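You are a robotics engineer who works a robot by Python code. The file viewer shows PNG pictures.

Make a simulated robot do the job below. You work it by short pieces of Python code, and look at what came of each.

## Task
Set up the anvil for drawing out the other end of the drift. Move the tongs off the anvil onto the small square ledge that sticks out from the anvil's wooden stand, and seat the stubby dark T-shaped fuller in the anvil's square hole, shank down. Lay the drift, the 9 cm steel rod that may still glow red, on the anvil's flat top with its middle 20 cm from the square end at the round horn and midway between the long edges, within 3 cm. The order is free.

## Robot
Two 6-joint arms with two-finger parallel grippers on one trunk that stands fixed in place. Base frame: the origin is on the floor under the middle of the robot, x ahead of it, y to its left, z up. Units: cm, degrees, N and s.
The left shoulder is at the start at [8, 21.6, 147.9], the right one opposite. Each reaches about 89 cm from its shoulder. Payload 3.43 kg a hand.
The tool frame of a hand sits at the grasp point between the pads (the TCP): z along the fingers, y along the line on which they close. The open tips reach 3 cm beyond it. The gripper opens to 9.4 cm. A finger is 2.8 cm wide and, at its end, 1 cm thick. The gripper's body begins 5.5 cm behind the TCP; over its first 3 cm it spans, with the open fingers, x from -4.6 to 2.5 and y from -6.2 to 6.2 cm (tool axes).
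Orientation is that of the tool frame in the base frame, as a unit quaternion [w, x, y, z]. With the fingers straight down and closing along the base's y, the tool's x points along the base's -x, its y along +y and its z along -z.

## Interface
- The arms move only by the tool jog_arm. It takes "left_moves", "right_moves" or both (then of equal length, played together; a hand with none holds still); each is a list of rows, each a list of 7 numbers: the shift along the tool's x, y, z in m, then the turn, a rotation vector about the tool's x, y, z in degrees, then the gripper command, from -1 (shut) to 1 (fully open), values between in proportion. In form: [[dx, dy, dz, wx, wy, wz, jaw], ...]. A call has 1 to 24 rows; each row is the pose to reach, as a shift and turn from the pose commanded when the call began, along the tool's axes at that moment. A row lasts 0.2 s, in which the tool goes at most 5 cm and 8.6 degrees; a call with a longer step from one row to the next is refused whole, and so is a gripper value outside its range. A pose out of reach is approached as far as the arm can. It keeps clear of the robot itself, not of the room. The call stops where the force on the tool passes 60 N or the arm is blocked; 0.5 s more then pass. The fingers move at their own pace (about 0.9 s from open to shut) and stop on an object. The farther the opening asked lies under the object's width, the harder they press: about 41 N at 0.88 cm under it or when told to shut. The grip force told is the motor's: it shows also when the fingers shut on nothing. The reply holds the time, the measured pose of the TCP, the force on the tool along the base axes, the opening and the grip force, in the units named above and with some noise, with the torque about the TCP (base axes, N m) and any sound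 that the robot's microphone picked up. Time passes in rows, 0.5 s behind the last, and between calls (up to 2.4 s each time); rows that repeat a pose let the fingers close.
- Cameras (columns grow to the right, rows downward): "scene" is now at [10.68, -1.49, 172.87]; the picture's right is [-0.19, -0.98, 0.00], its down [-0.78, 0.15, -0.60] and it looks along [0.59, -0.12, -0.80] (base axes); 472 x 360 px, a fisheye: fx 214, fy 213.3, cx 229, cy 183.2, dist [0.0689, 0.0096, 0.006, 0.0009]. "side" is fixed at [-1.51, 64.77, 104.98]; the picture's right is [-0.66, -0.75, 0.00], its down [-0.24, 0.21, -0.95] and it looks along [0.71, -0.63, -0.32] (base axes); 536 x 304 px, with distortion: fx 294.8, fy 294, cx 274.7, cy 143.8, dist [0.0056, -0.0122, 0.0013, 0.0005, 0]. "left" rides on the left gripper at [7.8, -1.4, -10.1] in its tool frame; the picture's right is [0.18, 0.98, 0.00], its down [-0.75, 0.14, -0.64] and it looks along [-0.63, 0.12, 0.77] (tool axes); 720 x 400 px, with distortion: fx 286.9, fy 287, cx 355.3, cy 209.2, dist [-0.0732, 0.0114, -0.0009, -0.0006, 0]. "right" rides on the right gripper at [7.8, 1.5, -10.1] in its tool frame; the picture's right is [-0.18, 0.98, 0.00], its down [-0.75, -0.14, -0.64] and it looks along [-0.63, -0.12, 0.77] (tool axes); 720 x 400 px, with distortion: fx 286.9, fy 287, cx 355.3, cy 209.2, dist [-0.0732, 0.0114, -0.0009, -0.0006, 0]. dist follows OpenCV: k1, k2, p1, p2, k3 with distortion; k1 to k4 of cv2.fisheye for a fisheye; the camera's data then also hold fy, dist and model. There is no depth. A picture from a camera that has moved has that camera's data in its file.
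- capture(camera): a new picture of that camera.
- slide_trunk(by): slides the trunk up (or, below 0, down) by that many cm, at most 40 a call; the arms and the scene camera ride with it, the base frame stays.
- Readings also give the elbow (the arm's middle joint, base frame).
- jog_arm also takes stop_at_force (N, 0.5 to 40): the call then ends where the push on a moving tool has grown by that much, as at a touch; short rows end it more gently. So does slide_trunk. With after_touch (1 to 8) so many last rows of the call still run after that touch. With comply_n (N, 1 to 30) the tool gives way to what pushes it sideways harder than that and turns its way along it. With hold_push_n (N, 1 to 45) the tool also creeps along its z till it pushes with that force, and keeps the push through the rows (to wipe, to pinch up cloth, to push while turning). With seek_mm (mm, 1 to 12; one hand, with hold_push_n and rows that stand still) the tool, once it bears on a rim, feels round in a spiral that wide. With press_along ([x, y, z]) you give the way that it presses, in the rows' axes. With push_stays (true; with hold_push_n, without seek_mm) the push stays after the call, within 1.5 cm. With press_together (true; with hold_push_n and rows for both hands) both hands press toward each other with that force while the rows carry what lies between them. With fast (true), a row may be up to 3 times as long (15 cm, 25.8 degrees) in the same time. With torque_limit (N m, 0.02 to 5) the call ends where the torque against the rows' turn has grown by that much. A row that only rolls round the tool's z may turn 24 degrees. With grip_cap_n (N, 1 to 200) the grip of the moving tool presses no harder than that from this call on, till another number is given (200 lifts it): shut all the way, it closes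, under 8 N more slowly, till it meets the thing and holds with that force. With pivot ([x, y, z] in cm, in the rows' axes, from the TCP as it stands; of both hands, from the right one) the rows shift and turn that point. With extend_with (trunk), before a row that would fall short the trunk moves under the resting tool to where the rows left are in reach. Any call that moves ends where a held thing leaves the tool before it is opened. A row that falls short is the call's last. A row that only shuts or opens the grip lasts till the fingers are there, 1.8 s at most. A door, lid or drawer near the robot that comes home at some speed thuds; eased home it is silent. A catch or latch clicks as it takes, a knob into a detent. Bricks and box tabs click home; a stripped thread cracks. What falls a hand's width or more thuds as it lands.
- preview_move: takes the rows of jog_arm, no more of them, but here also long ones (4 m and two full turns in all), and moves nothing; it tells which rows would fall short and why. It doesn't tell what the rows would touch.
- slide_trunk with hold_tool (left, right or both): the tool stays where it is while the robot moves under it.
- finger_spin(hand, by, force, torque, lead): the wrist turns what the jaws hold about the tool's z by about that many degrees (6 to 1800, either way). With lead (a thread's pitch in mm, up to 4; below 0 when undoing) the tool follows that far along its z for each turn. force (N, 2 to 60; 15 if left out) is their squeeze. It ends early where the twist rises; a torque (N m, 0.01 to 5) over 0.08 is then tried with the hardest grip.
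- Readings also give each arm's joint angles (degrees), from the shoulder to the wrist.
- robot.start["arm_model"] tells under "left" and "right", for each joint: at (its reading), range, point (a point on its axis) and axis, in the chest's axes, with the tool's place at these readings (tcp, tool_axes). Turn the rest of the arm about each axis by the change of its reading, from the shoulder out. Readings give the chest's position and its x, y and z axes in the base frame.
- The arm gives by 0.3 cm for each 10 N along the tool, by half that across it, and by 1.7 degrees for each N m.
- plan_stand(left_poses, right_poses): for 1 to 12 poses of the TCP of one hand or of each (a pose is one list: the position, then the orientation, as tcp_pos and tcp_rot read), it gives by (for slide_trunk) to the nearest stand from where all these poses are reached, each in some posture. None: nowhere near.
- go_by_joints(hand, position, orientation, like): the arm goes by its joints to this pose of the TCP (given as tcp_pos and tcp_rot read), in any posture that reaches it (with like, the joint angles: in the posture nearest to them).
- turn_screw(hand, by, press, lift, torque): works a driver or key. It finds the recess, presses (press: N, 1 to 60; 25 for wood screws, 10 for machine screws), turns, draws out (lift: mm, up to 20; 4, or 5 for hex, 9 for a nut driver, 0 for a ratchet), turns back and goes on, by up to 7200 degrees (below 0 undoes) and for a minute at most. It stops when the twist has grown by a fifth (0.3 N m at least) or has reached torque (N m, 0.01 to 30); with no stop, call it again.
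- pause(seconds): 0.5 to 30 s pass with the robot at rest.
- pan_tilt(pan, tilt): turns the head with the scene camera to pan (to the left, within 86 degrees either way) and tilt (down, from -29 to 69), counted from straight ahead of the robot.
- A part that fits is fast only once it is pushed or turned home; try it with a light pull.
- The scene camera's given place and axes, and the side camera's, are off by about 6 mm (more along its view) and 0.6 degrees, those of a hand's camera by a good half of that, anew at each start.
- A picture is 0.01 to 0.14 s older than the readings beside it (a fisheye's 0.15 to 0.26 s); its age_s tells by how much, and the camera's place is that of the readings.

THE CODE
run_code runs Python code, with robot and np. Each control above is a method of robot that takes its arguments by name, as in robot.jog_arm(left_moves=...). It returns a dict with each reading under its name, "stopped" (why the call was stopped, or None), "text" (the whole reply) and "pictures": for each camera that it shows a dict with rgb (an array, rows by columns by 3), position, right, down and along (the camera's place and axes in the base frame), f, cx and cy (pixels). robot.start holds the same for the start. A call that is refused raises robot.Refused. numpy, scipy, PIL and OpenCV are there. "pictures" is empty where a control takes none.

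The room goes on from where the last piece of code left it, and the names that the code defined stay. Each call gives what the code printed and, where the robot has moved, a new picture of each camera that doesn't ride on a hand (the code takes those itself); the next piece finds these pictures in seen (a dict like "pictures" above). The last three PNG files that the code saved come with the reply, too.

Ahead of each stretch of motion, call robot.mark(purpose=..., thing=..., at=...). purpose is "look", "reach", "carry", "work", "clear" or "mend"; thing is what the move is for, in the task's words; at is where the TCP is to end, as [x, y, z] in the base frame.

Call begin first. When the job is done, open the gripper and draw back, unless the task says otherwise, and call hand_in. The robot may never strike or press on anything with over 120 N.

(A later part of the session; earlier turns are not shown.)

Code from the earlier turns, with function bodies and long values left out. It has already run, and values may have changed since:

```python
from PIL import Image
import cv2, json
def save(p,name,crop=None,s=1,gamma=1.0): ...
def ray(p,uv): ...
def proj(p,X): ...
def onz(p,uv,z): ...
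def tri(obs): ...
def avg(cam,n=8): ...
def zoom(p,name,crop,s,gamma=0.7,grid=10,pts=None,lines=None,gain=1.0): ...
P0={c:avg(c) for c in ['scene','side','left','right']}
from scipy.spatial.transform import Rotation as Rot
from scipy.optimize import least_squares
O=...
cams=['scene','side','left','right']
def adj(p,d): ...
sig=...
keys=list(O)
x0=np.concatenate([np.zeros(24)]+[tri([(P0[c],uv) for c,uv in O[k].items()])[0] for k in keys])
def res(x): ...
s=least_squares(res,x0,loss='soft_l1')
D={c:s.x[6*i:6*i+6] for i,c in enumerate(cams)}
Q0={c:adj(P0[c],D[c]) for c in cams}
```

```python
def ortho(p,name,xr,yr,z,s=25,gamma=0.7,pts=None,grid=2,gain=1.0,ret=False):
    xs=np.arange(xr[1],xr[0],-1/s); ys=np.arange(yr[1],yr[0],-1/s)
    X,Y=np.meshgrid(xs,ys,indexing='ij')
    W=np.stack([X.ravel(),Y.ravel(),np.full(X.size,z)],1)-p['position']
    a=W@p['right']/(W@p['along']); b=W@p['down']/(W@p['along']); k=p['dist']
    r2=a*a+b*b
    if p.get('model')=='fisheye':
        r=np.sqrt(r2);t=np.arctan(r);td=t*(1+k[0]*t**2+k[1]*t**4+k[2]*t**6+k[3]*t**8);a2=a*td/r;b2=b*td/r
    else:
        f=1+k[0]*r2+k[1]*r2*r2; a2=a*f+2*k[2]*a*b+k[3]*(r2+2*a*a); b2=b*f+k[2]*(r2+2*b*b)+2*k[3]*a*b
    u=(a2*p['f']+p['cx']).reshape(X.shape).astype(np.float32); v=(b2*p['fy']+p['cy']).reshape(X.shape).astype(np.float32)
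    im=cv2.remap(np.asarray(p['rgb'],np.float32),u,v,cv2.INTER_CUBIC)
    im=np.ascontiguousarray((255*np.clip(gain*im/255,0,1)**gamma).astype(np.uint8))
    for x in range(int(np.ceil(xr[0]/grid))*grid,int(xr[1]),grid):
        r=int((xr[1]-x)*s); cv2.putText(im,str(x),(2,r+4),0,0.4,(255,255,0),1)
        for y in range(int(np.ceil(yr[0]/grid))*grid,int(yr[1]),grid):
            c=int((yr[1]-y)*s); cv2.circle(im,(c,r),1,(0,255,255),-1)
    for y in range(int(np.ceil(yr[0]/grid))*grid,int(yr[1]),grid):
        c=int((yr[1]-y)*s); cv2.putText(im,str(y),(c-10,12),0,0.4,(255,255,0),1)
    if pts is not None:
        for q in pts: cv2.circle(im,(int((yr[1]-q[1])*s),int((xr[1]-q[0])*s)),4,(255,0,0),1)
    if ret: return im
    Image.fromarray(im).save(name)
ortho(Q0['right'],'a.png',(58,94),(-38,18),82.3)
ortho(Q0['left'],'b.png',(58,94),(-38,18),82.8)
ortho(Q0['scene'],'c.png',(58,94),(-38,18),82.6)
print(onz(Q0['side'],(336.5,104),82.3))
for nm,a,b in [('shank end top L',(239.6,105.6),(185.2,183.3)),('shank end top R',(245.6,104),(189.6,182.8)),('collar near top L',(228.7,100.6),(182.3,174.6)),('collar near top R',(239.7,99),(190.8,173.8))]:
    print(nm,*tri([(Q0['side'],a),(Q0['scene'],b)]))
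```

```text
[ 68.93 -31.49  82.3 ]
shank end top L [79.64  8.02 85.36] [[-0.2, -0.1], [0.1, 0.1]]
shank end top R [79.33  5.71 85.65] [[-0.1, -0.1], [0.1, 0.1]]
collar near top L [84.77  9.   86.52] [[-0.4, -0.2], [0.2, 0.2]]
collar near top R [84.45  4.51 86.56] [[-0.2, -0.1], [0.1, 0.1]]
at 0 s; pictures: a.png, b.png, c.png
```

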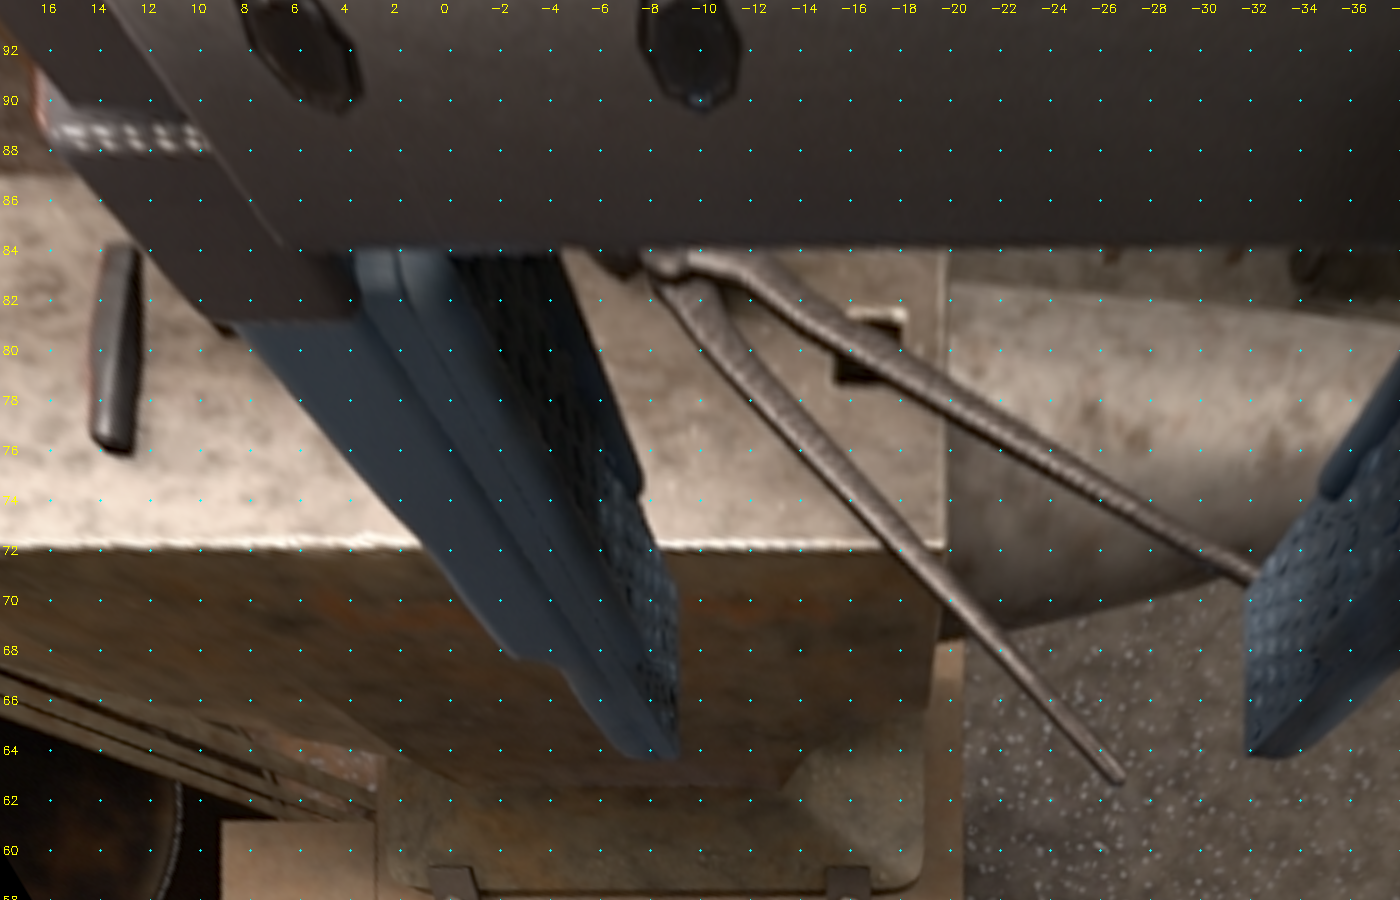

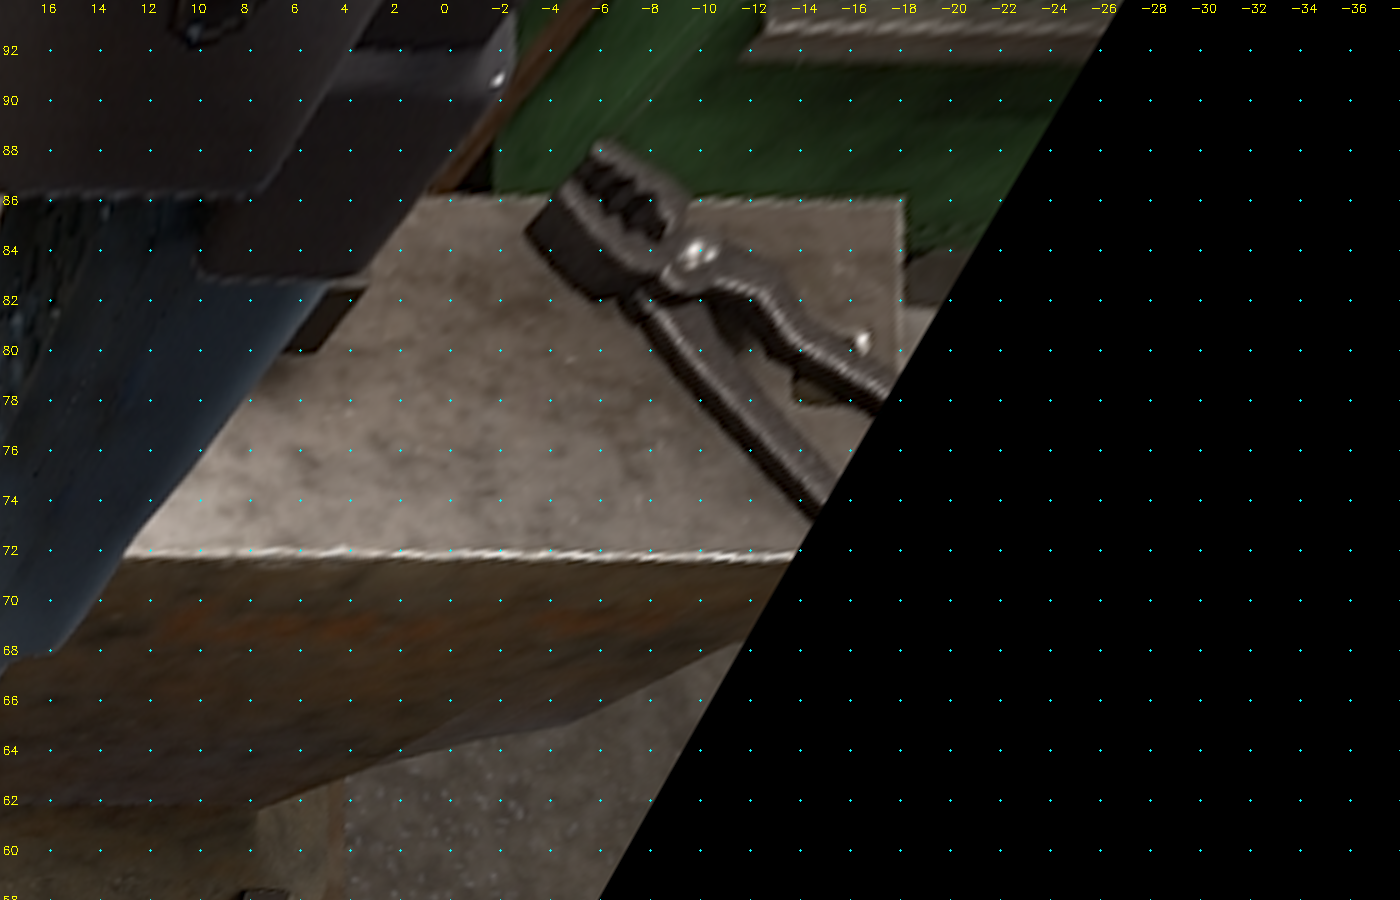

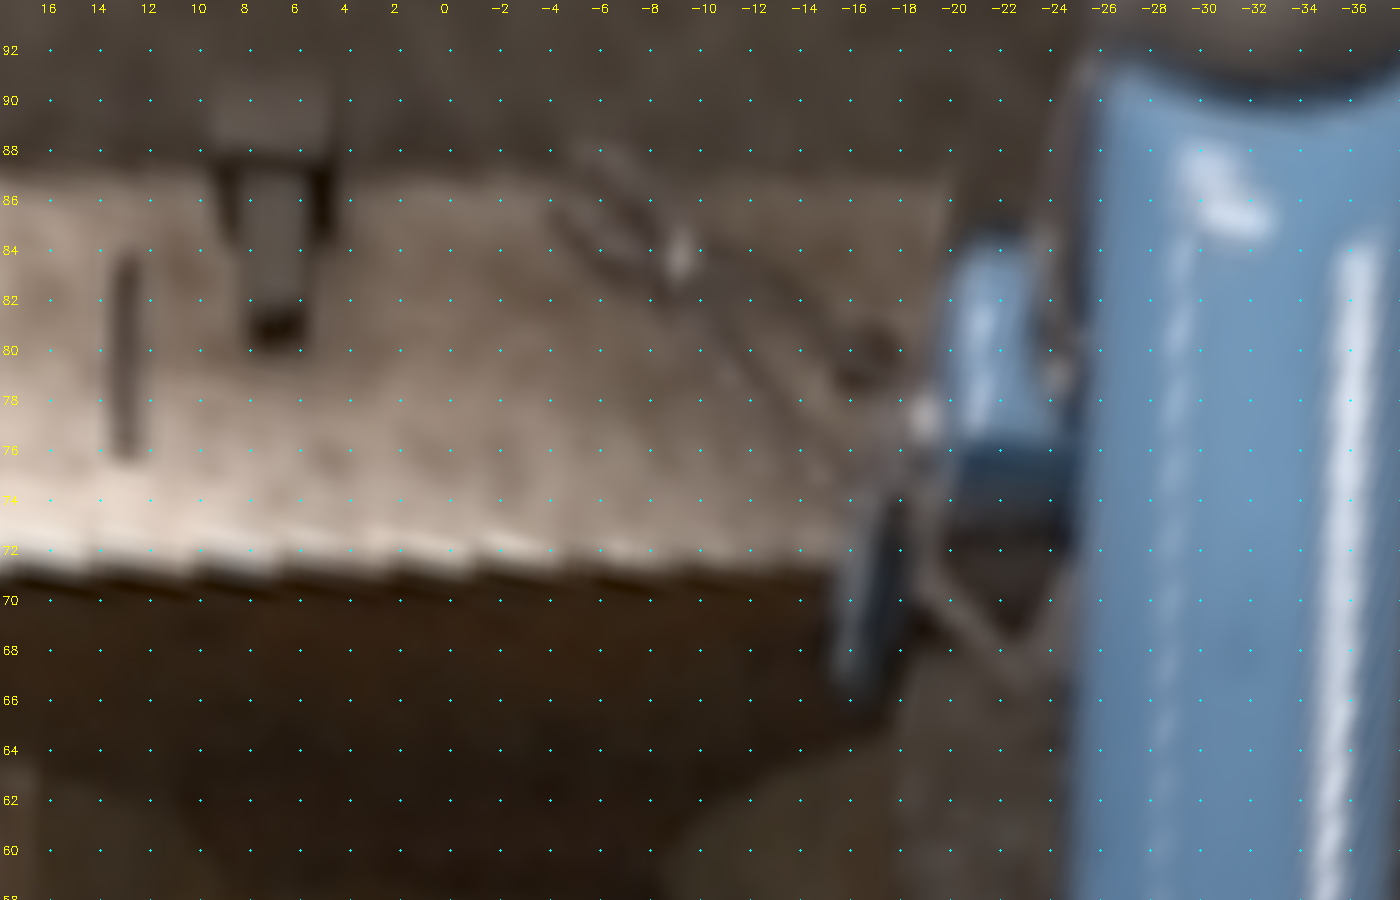

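```python
from scipy.spatial.transform import Slerp
AM=robot.start['arm_model']
def fk(h,q,full=False):
    m=AM[h]; R=np.eye(3); t=np.zeros(3); pts=[]
    for i in range(7):
        a=np.array(m['axis'][i],float); p=np.array(m['point'][i],float)
        pts.append(R@p+t)
        if np.linalg.norm(a)<.5: continue
        Ri=Rot.from_rotvec(a/np.linalg.norm(a)*np.radians(q[i]-m['at'][i])).as_matrix()
        t=R@(p-Ri@p)+t; R=R@Ri
    T=Rot.from_matrix(np.array(m['tool_axes']).T).as_matrix()
    out=(R@np.array(m['tcp'])+t,R@T)
    return out+(pts,) if full else out
IDX=[0,1,3,4,5,6]
def ik(h,pos,R,cz,q0=None):
    m=AM[h]; q0=np.array(m['at'] if q0 is None else q0,float)
    lo=np.array(m['range'])[IDX,0];hi=np.array(m['range'])[IDX,1]
    tgt=np.array(pos,float)-[0,0,cz]
    def f(x):
        q=np.zeros(7);q[IDX]=x;p,Rr=fk(h,q)
        return np.r_[p-tgt,20*Rot.from_matrix(Rr@R.T).as_rotvec()]
    s=least_squares(f,np.clip(q0[IDX],lo+.01,hi-.01),bounds=(lo,hi),xtol=1e-6,ftol=1e-6,max_nfev=60)
    q=np.zeros(7);q[IDX]=s.x
    return q,float(np.linalg.norm(s.fun))
RD=np.diag([-1.,1,-1])
def ori(yaw,lean,roll=0,bank=0):
    return (Rot.from_euler('z',yaw,degrees=True)*Rot.from_euler('x',bank,degrees=True)*Rot.from_euler('y',-lean,degrees=True)).as_matrix()@RD@Rot.from_euler('z',roll,degrees=True).as_matrix()
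def q2R(q): return Rot.from_quat([q[1],q[2],q[3],q[0]]).as_matrix()
def R2q(R):
    q=Rot.from_matrix(R).as_quat(); return [q[3],q[0],q[1],q[2]]
print(ori(0,30))
for cz in [125,120,115,110,105]:
    print(cz)
    print(' tongs',*ik('right',[78.5,-14.5,85],ori(51,30),cz))
    print(' fuller',*ik('left',[81,7,86],ori(-3,38),cz))
    print(' drift',*ik('left',[79,13,85],ori(0,30),cz))
    print(' drift2',*ik('left',[79,0,85],ori(-10,30),cz))
    print(' hole',*ik('right',[80,-17,85],ori(0,30),cz))
for cz in [90,85,80,75,70]:
  for ln in [30,35,38]:
    print(cz,ln,*ik('right',[65,31,52],ori(45,ln),cz,[-40,70,0,40,0,-70,0]))
```

```text
[[-0.87  0.    0.5 ]
 [ 0.    1.    0.  ]
 [-0.5   0.   -0.87]]
125
 tongs [  0.81  58.22   0.    26.97  25.15 -67.64 -57.88] 5.138917748232997e-14
 fuller [-12.95  49.98   0.    42.33  -7.46 -54.99  12.17] 2.6226879150970423e-14
 drift [ -8.01  48.05   0.    47.13  -4.39 -65.51   8.78] 2.416353548631552e-13
 drift2 [-17.98  58.12   0.    27.18  -4.81 -55.66   9.65] 4.3263351733877236e-14
 hole [ -4.22  49.67   0.    44.02  -2.35 -63.79   4.7 ] 3.82191712548619e-12
120
 tongs [  0.81  56.02   0.    40.44  23.7  -77.91 -53.  ] 1.6618273978739338e-14
 fuller [-12.95  50.02   0.    51.23  -6.8  -63.85  10.88] 6.128182635967245e-14
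 drift [ -8.01  48.66   0.    54.94  -4.15 -73.91   8.11] 5.5816609708570277e-14
 drift2 [-17.98  55.97   0.    40.54  -4.32 -66.84   8.63] 1.802400308840839e-14
 hole [ -4.22  50.     0.    52.36  -2.21 -72.45   4.33] 3.6424117613061316e-14
115
 tongs [  0.81  57.02   0.    47.41  23.23 -85.22 -49.8 ] 5.83102198532327e-11
 fuller [-12.95  51.73   0.    56.92  -6.44 -71.21   9.96] 1.80013640637785e-14
 drift [ -8.01  50.7    0.    60.07  -4.04 -81.06   7.58] 5.505761960271568e-15
 drift2 [-17.98  56.98   0.    47.49  -4.12 -74.78   8.01] 7.316747304550365e-13
 hole [ -4.22  51.88   0.    57.73  -2.14 -79.7    4.04] 3.361446758737769e-14
110
 tongs [  0.81  59.53   0.    51.41  23.15 -91.21 -47.23] 6.645395016814416e-13
 fuller [-12.95  54.59   0.    60.46  -6.25 -77.57   9.22] 3.2048493144437244e-14
 drift [ -8.01  53.79   0.    63.25  -3.99 -87.31   7.14] 2.0074807734120833e-10
 drift2 [-17.98  59.5    0.    51.48  -4.02 -81.27   7.54] 7.341159062373392e-14
 hole [ -4.22  54.87   0.    61.03  -2.11 -85.98   3.81] 4.752190875392735e-11
105
 tongs [  0.81  63.13   0.    53.24  23.28 -96.2  -45.09] 1.4042352837248704e-13
 fuller [-12.95  58.37   0.    62.21  -6.14 -83.06   8.62] 2.2530146932712353e-14
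 drift [ -8.01  57.73   0.    64.75  -3.99 -92.74   6.76] 1.0666419818778552e-10
 drift2 [-17.98  63.1    0.    53.31  -3.98 -86.68   7.16] 3.43575576909486e-14
 hole [ -4.22  58.76   0.    62.57  -2.11 -91.41   3.61] 1.685829357643788e-11
90 30 [-42.33  66.84   0.    12.51   1.75 -46.9   -3.45] 1.5832496519810384
90 35 [-42.26  66.04   0.    12.5    2.28 -42.64  -3.89] 0.6523805962156612
90 38 [-42.21  65.5    0.    12.5    2.68 -39.89  -4.24] 0.1271079822851613
85 30 [-42.31  71.2    0.    12.49   1.67 -52.86  -3.31] 0.514317912930574
85 35 [-42.25  63.17   0.    27.76   1.92 -55.98  -3.32] 3.001296825055506e-14
85 38 [-42.21  59.2    0.    34.76   2.08 -56.02  -3.36] 7.229000842185984e-14
80 30 [-42.31  70.54   0.    23.06   1.51 -63.65  -3.  ] 1.2783822209909661e-10
80 35 [-42.24  62.76   0.    37.57   1.75 -65.38  -2.98] 4.5394585959628826e-13
80 38 [-42.21  59.68   0.    42.76   1.91 -64.49  -3.02] 6.14024893712717e-14
75 30 [-42.31  71.15   0.    30.75   1.43 -71.94  -2.77] 3.560581437468763e-12
75 35 [-42.24  64.87   0.    42.23   1.67 -72.15  -2.76] 1.9373967497018695e-14
75 38 [-42.21  62.     0.    47.06   1.83 -71.1   -2.79] 2.8540574359655585e-14
70 30 [-42.3   74.43   0.    32.81   1.39 -77.28  -2.64] 6.162999042388781e-14
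70 35 [-42.24  68.37   0.    44.03   1.63 -77.44  -2.61] 2.5232140435340113e-14
70 38 [-42.21  65.53   0.    48.91   1.78 -76.48  -2.61] 5.229438350253767e-14
at 0 s; pictures: none, as the robot has not moved
```

```python
st=robot.start
def toolcam(p,pos,R):
    q=dict(p); q['position']=R.T@(p['position']-np.array(pos))
    for k in ['right','down','along']: q[k]=R.T@p[k]
    return q
tl=toolcam(Q0['left'],st['left_tcp_pos'],q2R(st['left_tcp_rot']))
tr=toolcam(Q0['right'],st['right_tcp_pos'],q2R(st['right_tcp_rot']))
print(tl['position'],tr['position'])
def padlines(g):
    L=[]
    for y in [-g/2,g/2]:
        c=[(-1.4,y,-3),(-1.4,y,3),(1.4,y,3),(1.4,y,-3)]
        L+=[(np.array(c[i]),np.array(c[(i+1)%4])) for i in range(4)]+[(np.array((-1.4,y,0)),np.array((1.4,y,0)))]
    return L
zoom(tl,'a.png',(110,110,570,300),3.3,grid=20,lines=padlines(9.4))
zoom(tr,'b.png',(130,100,620,290),3.1,grid=20,lines=padlines(9.4))
L=[]
for h in ['left','right']:
    R=q2R(st[h+'_tcp_rot']);p=np.array(st[h+'_tcp_pos'])
    L+=[(p+R@a,p+R@b) for a,b in padlines(9.4)]
zoom(Q0['side'],'c.png',(160,0,400,80),6.3,gamma=0.55,lines=L)
```

```text
[ 7.8  -1.36 -9.98] [ 7.39  1.33 -9.89]
at 0 s; pictures: a.png, b.png, c.png
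```

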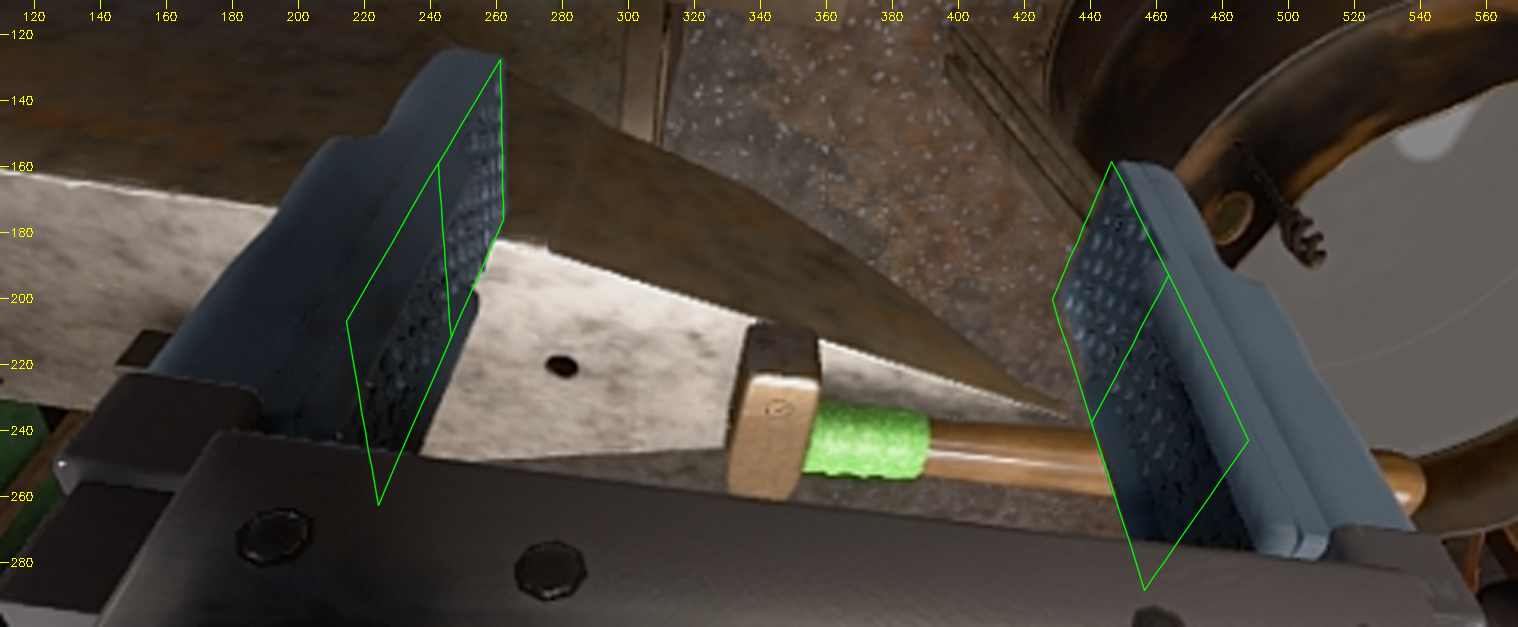

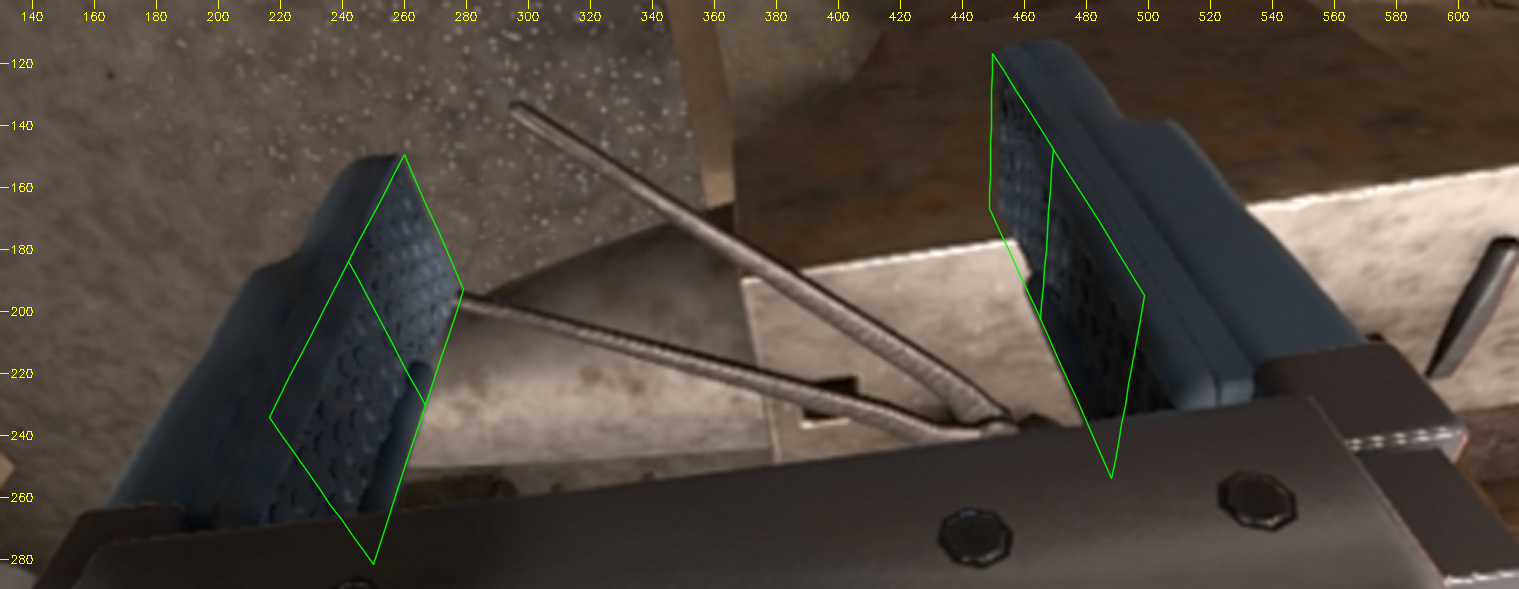

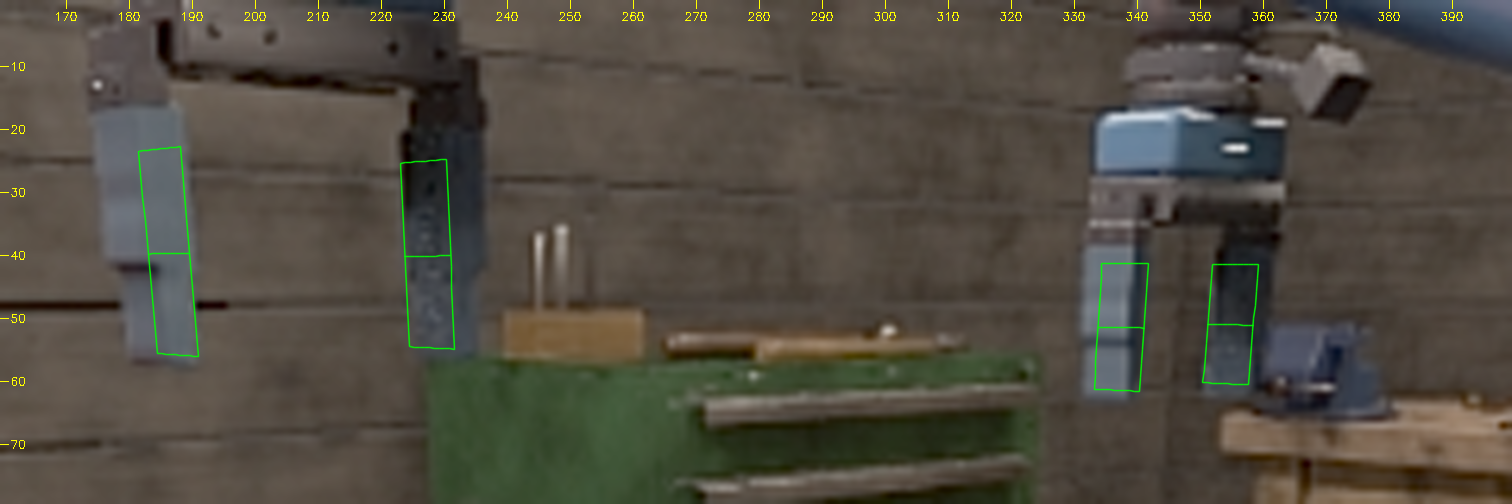

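```python
zoom(Q0['scene'],'a.png',(0,60,260,360),4,grid=20,gamma=0.5,pts=[(48,48,60),(48,48,0),(-1.5,64.8,105)])
zoom(Q0['side'],'b.png',(0,0,536,304),2.8,grid=20,gamma=0.5,pts=[(48,48,60),(48,48,106)])
```

```text
at 0 s; pictures: a.png, b.png
```

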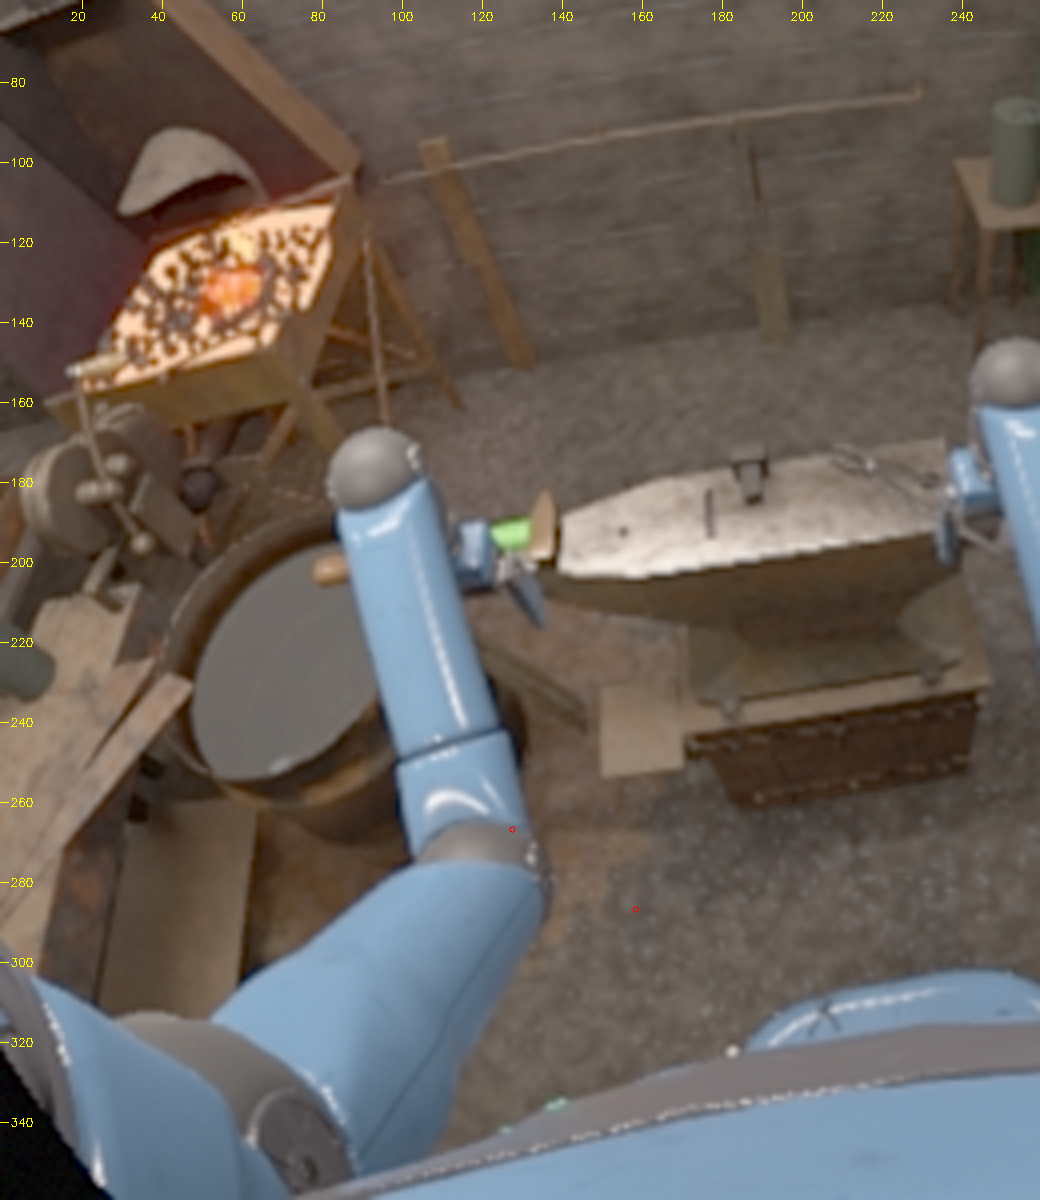

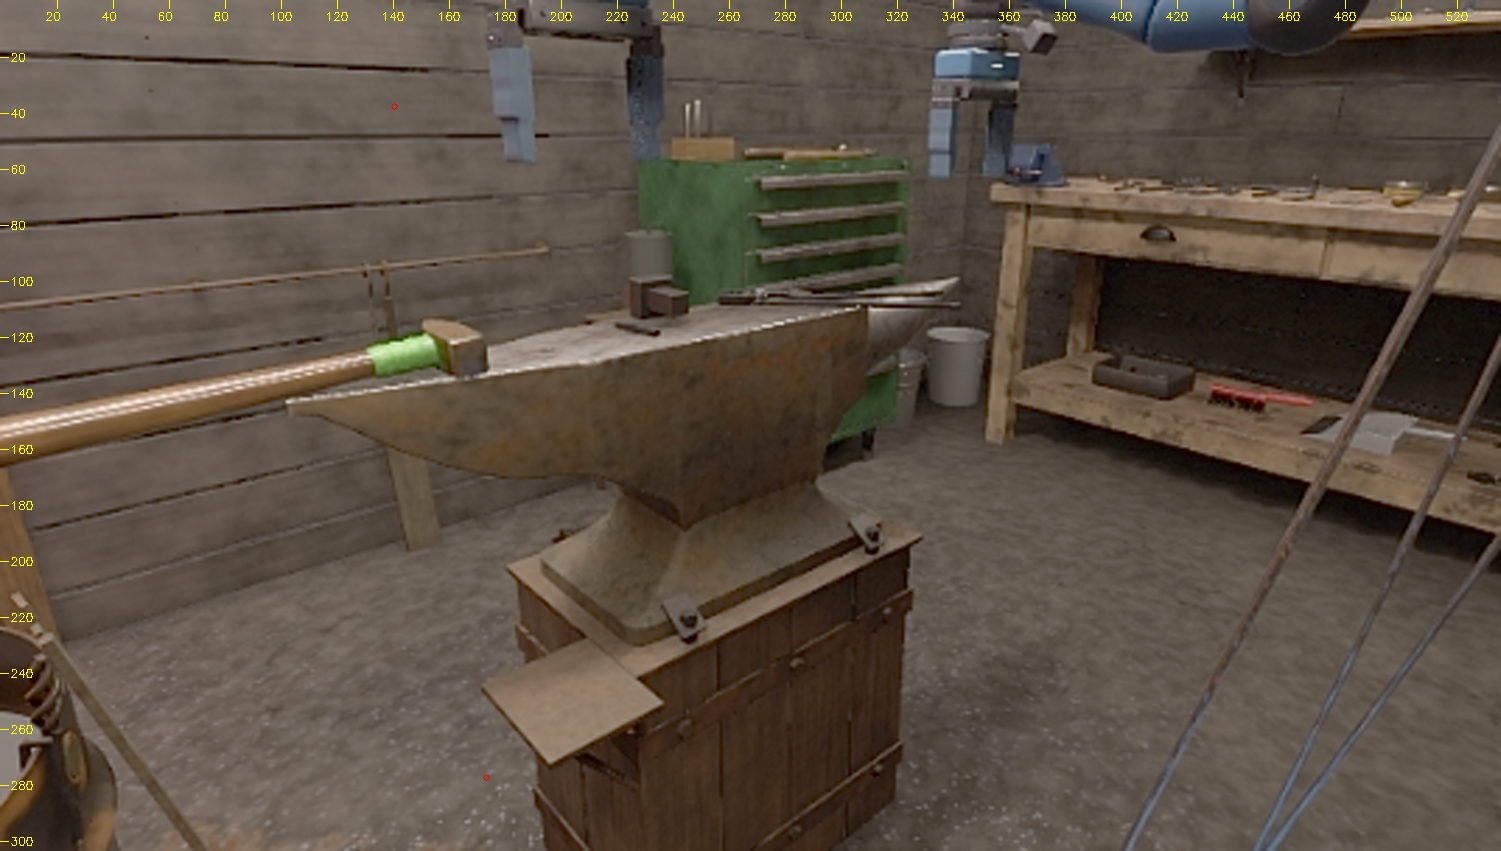

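```python
r=robot.capture(camera='side'); print(r.keys()); print(r['text'][:600])
CMD={h:[np.array(st[h+'_tcp_pos'],float),q2R(st[h+'_tcp_rot']),1.0] for h in ['left','right']}
def jaw(g): return float(np.clip(2*g/9.4-1,-1,1))
def dense(h,wps,blend=0.0):
    # wps: list of (pos,R); returns dense poses with rounded corners
    ps=[CMD[h][0]]+[np.array(w[0],float) for w in wps]; Rs=[CMD[h][1]]+[w[1] for w in wps]
    d=[max(np.linalg.norm(ps[i+1]-ps[i])/5,np.degrees(Rot.from_matrix(Rs[i].T@Rs[i+1]).magnitude())/8.6,1e-4) for i in range(len(wps))]
    T=np.r_[0,np.cumsum(d)]; t=np.linspace(0,T[-1],401)
    P=np.stack([np.interp(t,T,np.array(ps)[:,k]) for k in range(3)],1)
    V=(Rot.from_matrix(Rs[0]).inv()*Slerp(T,Rot.from_matrix(np.array(Rs)))(np.clip(t,0,T[-1]))).as_rotvec()
    if blend>0:
        w=min(int(blend/T[-1]*400),150)
        if w>0:
            def sm(A):
                E=np.r_[2*A[0]-A[w:0:-1],A,2*A[-1]-A[-2:-w-2:-1]]
                return np.stack([np.convolve(E[:,k],np.ones(2*w+1)/(2*w+1),'valid') for k in range(3)],1)
            P=sm(P);V=sm(V)
    return P,V,T[-1]
def prof(n,ease=True):
    if not ease or n<3: return np.arange(1,n+1)/n
    v=np.minimum(1,np.minimum(np.arange(n)+1,n-np.arange(n))/2.5); return np.cumsum(v)/v.sum()
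def mkrows(spec,speed=0.7,n=None,blend=0.6,ease=True,hold=0):
    Dn={h:dense(h,s[0],blend) for h,s in spec.items()}
    if n is None:
        Tm=max(d[2] for d in Dn.values()); n=1
        while np.diff(np.r_[0,prof(n,ease)]).max()*Tm>speed and n<24-hold: n+=1
    u=prof(n,ease); out={}
    for h,(P,V,_) in Dn.items():
        j1=spec[h][1] if spec[h][1] is not None else CMD[h][2]; rows=[]
        for a in u:
            p=np.array([np.interp(a*400,np.arange(401),P[:,k]) for k in range(3)]); v=np.array([np.interp(a*400,np.arange(401),V[:,k]) for k in range(3)])
            rows.append([float(x) for x in np.r_[CMD[h][1].T@(p-CMD[h][0])/100,np.degrees(v),j1]])
        out[h+'_moves']=rows+[rows[-1]]*hold
    return out
def show(r,hs=('left','right')):
    print('t',r['time_s'],'stopped',r['stopped'],'chest',r.get('chest position'))
    for h in hs:
        R=q2R(r[h+'_tcp_rot'])
        print(h,r[h+'_tcp_pos'],'err',np.array(r[h+'_tcp_pos'])-CMD[h][0],np.degrees(Rot.from_matrix(R@CMD[h][1].T).as_rotvec()),'F',r[h+'_force'],'T',r[h+'_torque'],'gap',r[h+'_finger_gap'],'grip',r[h+'_grip_force'],'q',r[h+'_joint angles'])
    ex=[l for l in r['text'].split('\n') if not l.startswith(('left_','right_','time_s','chest','head','trunk'))]
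    if ex: print(ex)
def sync(r,h):
    CMD[h][0]=np.array(r[h+'_tcp_pos'],float);CMD[h][1]=q2R(r[h+'_tcp_rot'])
def move(spec,speed=0.7,n=None,blend=0.6,ease=True,hold=0,**kw):
    global LAST
    r=robot.jog_arm(**mkrows(spec,speed,n,blend,ease,hold),**kw)
    for h,s in spec.items():
        CMD[h][0]=np.array(s[0][-1][0],float);CMD[h][1]=s[0][-1][1]
        if s[1] is not None: CMD[h][2]=s[1]
    show(r,spec.keys())
    if r['stopped']:
        for h in spec: sync(r,h)
    LAST=r
    return r
def prev(spec,**kw):
    print(robot.preview_move(**mkrows(spec,**kw))['text'])
for cz in [148,120,100,85,82,80,78]:
    print(cz,*ik('left',[72.5,9,94],ori(-3,45),cz))
print(*ik('right',[72,-20,97],ori(51,32),148))
spec1={'left':([([72.5,9,94],ori(-3,45))],jaw(4.8)),'right':([([72,-20,97],ori(51,32))],jaw(7.6))}
prev(spec1)
```

```text
dict_keys(['stopped', 'text', 'taken', 'pictures'])
taken
148 [-13.27  29.34   0.    49.52 -12.68 -35.01  17.74] 2.1721843273433403e-11
120 [-13.26  34.94   0.    91.84  -7.3  -82.33   8.28] 1.4387900421069688e-14
100 [ -13.26   56.25    0.     93.36   -7.48 -104.97    5.35] 2.1583448102706633e-11
85 [ -13.26   76.91    0.     81.12   -7.87 -113.32    4.16] 1.8526040772652913e-11
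82 [ -13.26   81.43    0.     77.1    -7.9  -113.82    4.09] 1.9193427519301255e-14
80 [ -13.26   84.55    0.     74.07   -7.91 -113.9     4.08] 1.494928136687157e-14
78 [ -13.26   87.76    0.     70.71   -7.9  -113.76    4.1 ] 5.446688163766474e-14
[  6.86  41.96   0.    38.01  29.72 -64.84 -67.11] 3.183153760636447e-14
every row is in reach
at 0 s; pictures: scene, side
```

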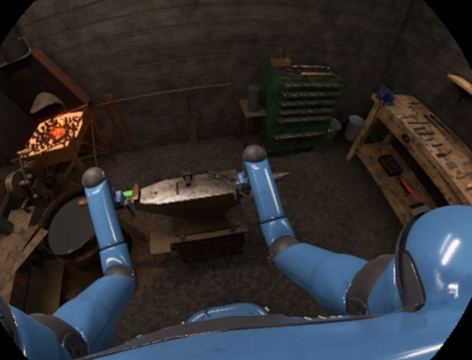

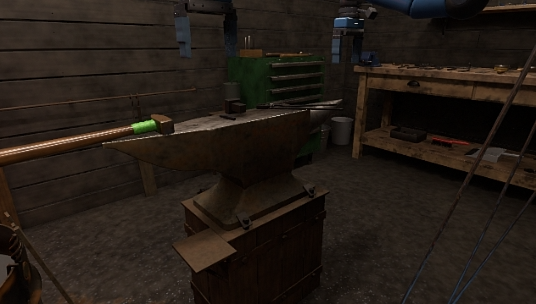

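```python
robot.mark(purpose='reach',thing='tongs',at=[79,-13.7,85.2])
spec1={'left':([([73.5,8.5,93.5],ori(-3,46))],jaw(4.8)),'right':([([72.5,-20.5,96],ori(51,30))],jaw(7.6))}
r=move(spec1)
r=robot.slide_trunk(by=-28,hold_tool='both'); show(r); r1=r
P1={c:avg(c) for c in cams}; Q1={c:adj(P1[c],D[c]) for c in cams}
zoom(P1['right'],'a.png',(0,0,720,400),2.1,grid=20)
zoom(P1['left'],'b.png',(0,0,720,400),2.1,grid=20)
zoom(P1['scene'],'c.png',(130,90,300,200),8)
```

```text
t 3.1 stopped None chest [-0.04, 0.01, 147.99]
left [73.34, 8.59, 93.38] err [-0.16  0.09 -0.12] [-0.04  0.06 -0.13] F [-1.3, -0.3, -0.4] T [0.0, -0.03, 0.0] gap 4.84 grip 0.0 q [-13.5, 32.0, 0.0, 43.5, -14.5, -30.8, 19.8]
right [72.56, -20.66, 96.03] err [ 0.06 -0.16  0.03] [ 0.28 -0.19  0.07] F [-0.1, 0.7, -0.1] T [-0.01, -0.01, -0.01] gap 7.56 grip 0.1 q [7.0, 46.8, 0.0, 27.5, 29.4, -60.7, -69.6]
["left joints allow a turn about the tool's z of: [190.0, -150.0]", "right joints allow a turn about the tool's z of: [240.0, -100.0]"]
t 7.9 stopped None chest [-0.14, 0.01, 120.1]
left [73.54, 8.81, 93.28] err [ 0.04  0.31 -0.22] [0.02 0.1  0.02] F [0.4, -0.7, 0.0] T [0.0, 0.02, 0.01] gap 4.84 grip 0.0 q [-13.4, 35.4, 0.0, 89.3, -7.5, -79.3, 8.7]
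right [72.59, -20.68, 96.05] err [ 0.09 -0.18  0.05] [ 0.2   0.05 -0.06] F [0.3, 0.1, 0.2] T [0.0, 0.01, 0.0] gap 7.56 grip 0.1 q [7.0, 49.6, 0.0, 73.8, 26.2, -104.7, -47.0]
at 8 s; pictures: scene, side, a.png, b.png, c.png
```

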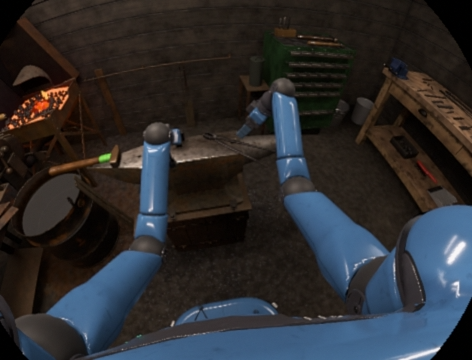

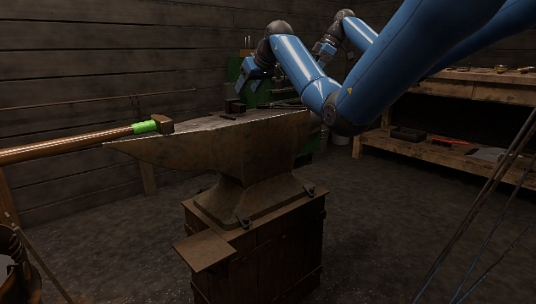

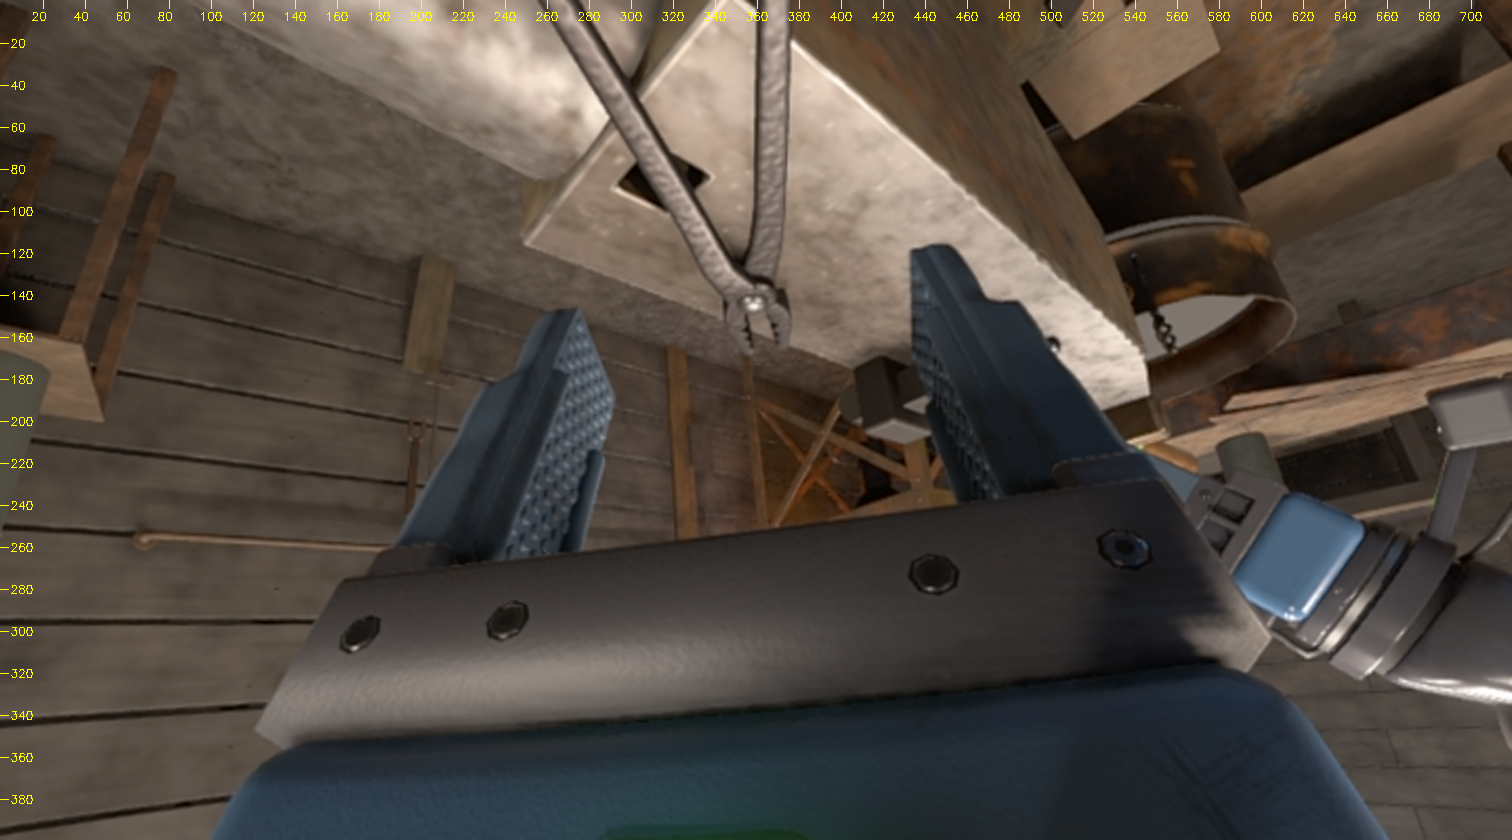

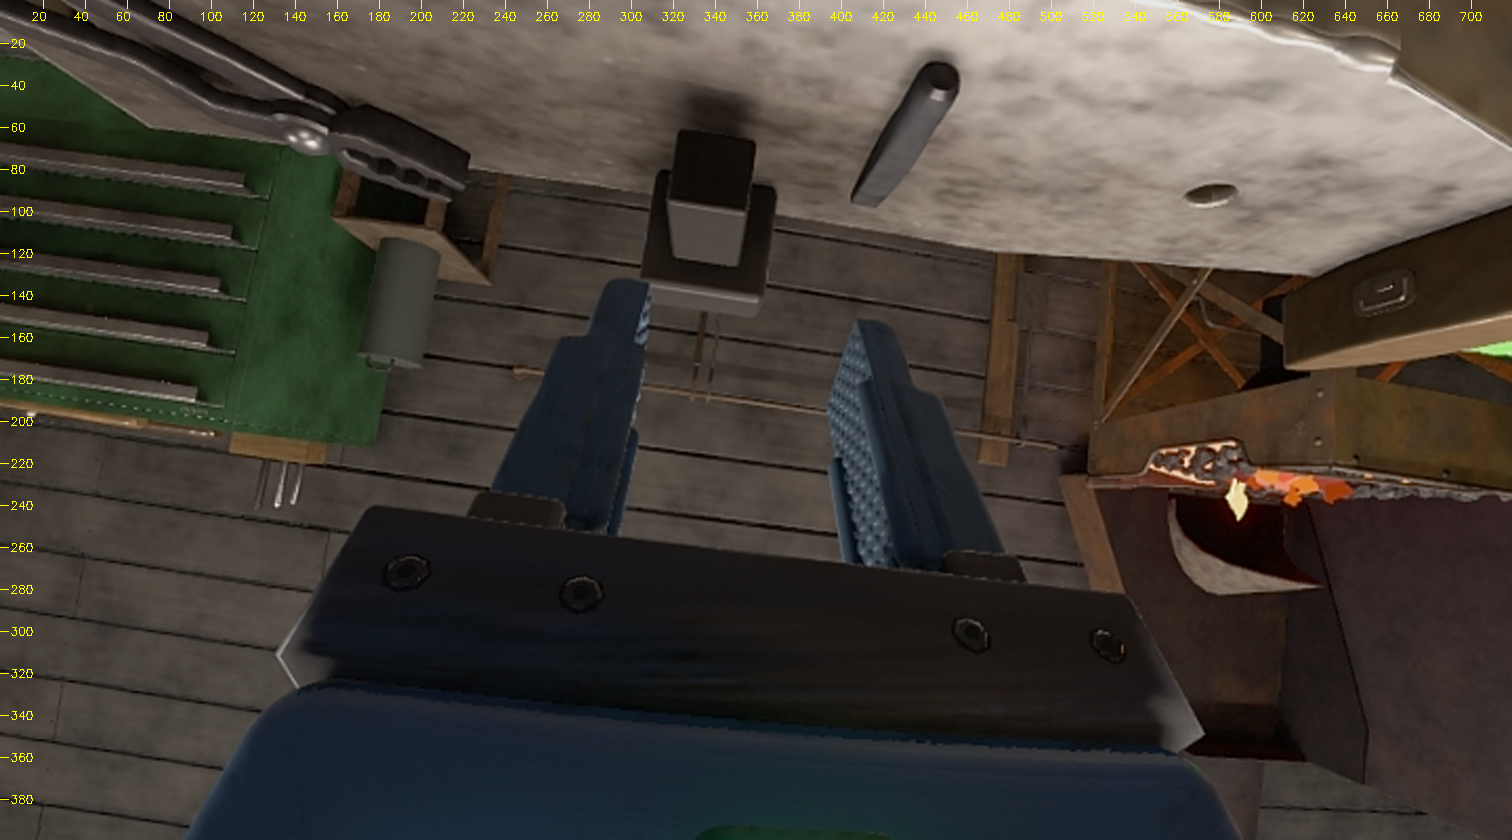

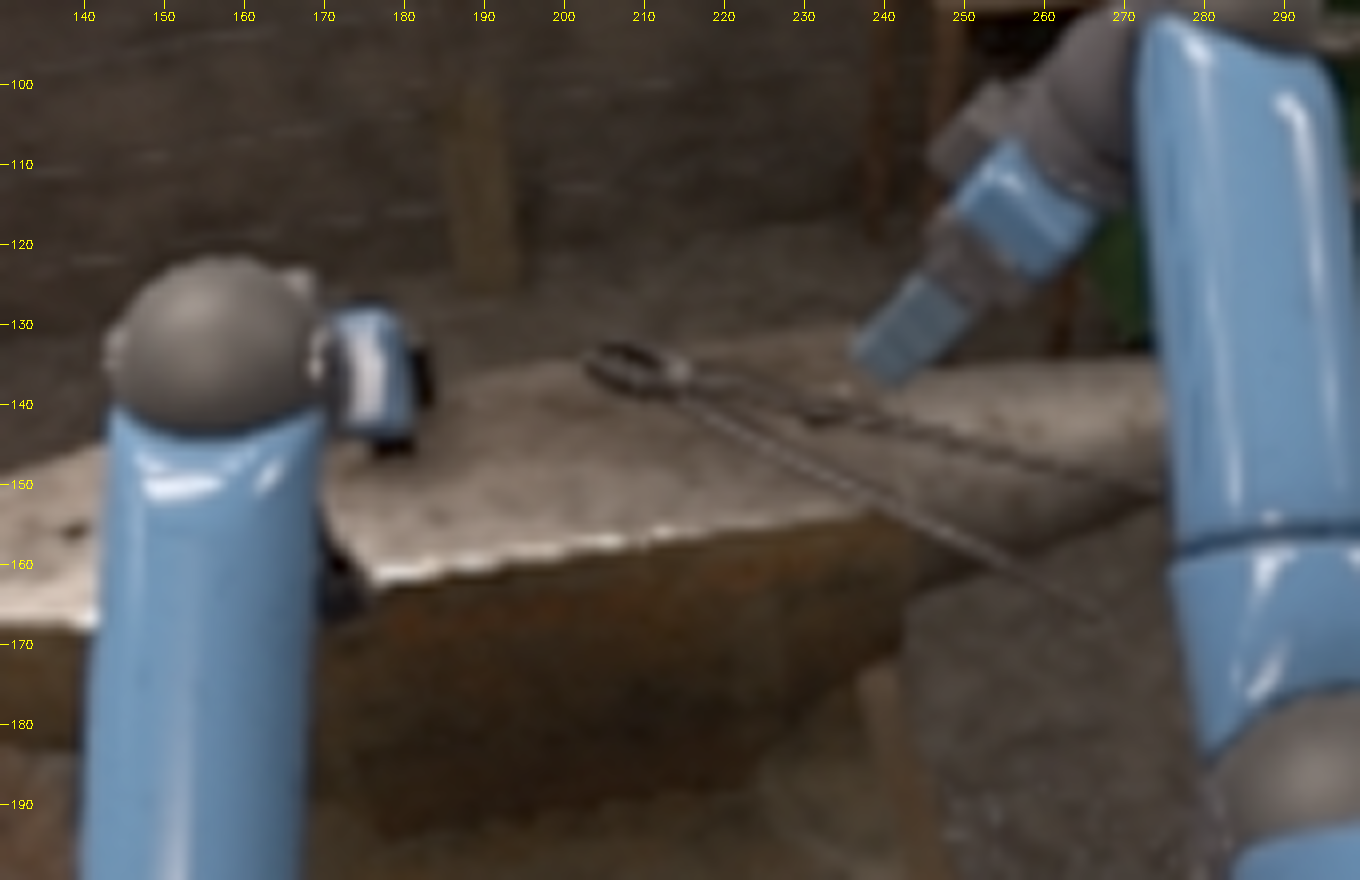

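```python
zoom(P1['right'],'a.png',(235,0,455,220),5.5,grid=10)
zoom(P1['left'],'b.png',(290,15,470,160),8,grid=10,gamma=0.5)
zoom(P1['left'],'c.png',(0,0,250,110),6,grid=10,gamma=0.6)
for c in ['left','right']:
    for i in range(3):
        p=robot.capture(camera=c)['pictures'][c]; print(c,p['position'],p['along']*100)
```

```text
left [60.99  7.9  94.81] [99.48  6.54 -7.93]
left [60.99  7.9  94.81] [99.48  6.54 -7.93]
left [60.99  7.9  94.81] [99.48  6.54 -7.93]
right [ 63.93 -28.92 100.68] [ 67.73  64.97 -34.49]
right [ 63.93 -28.92 100.68] [ 67.73  64.97 -34.49]
right [ 63.93 -28.92 100.68] [ 67.73  64.97 -34.49]
at 8 s; pictures: a.png, b.png, c.png
```

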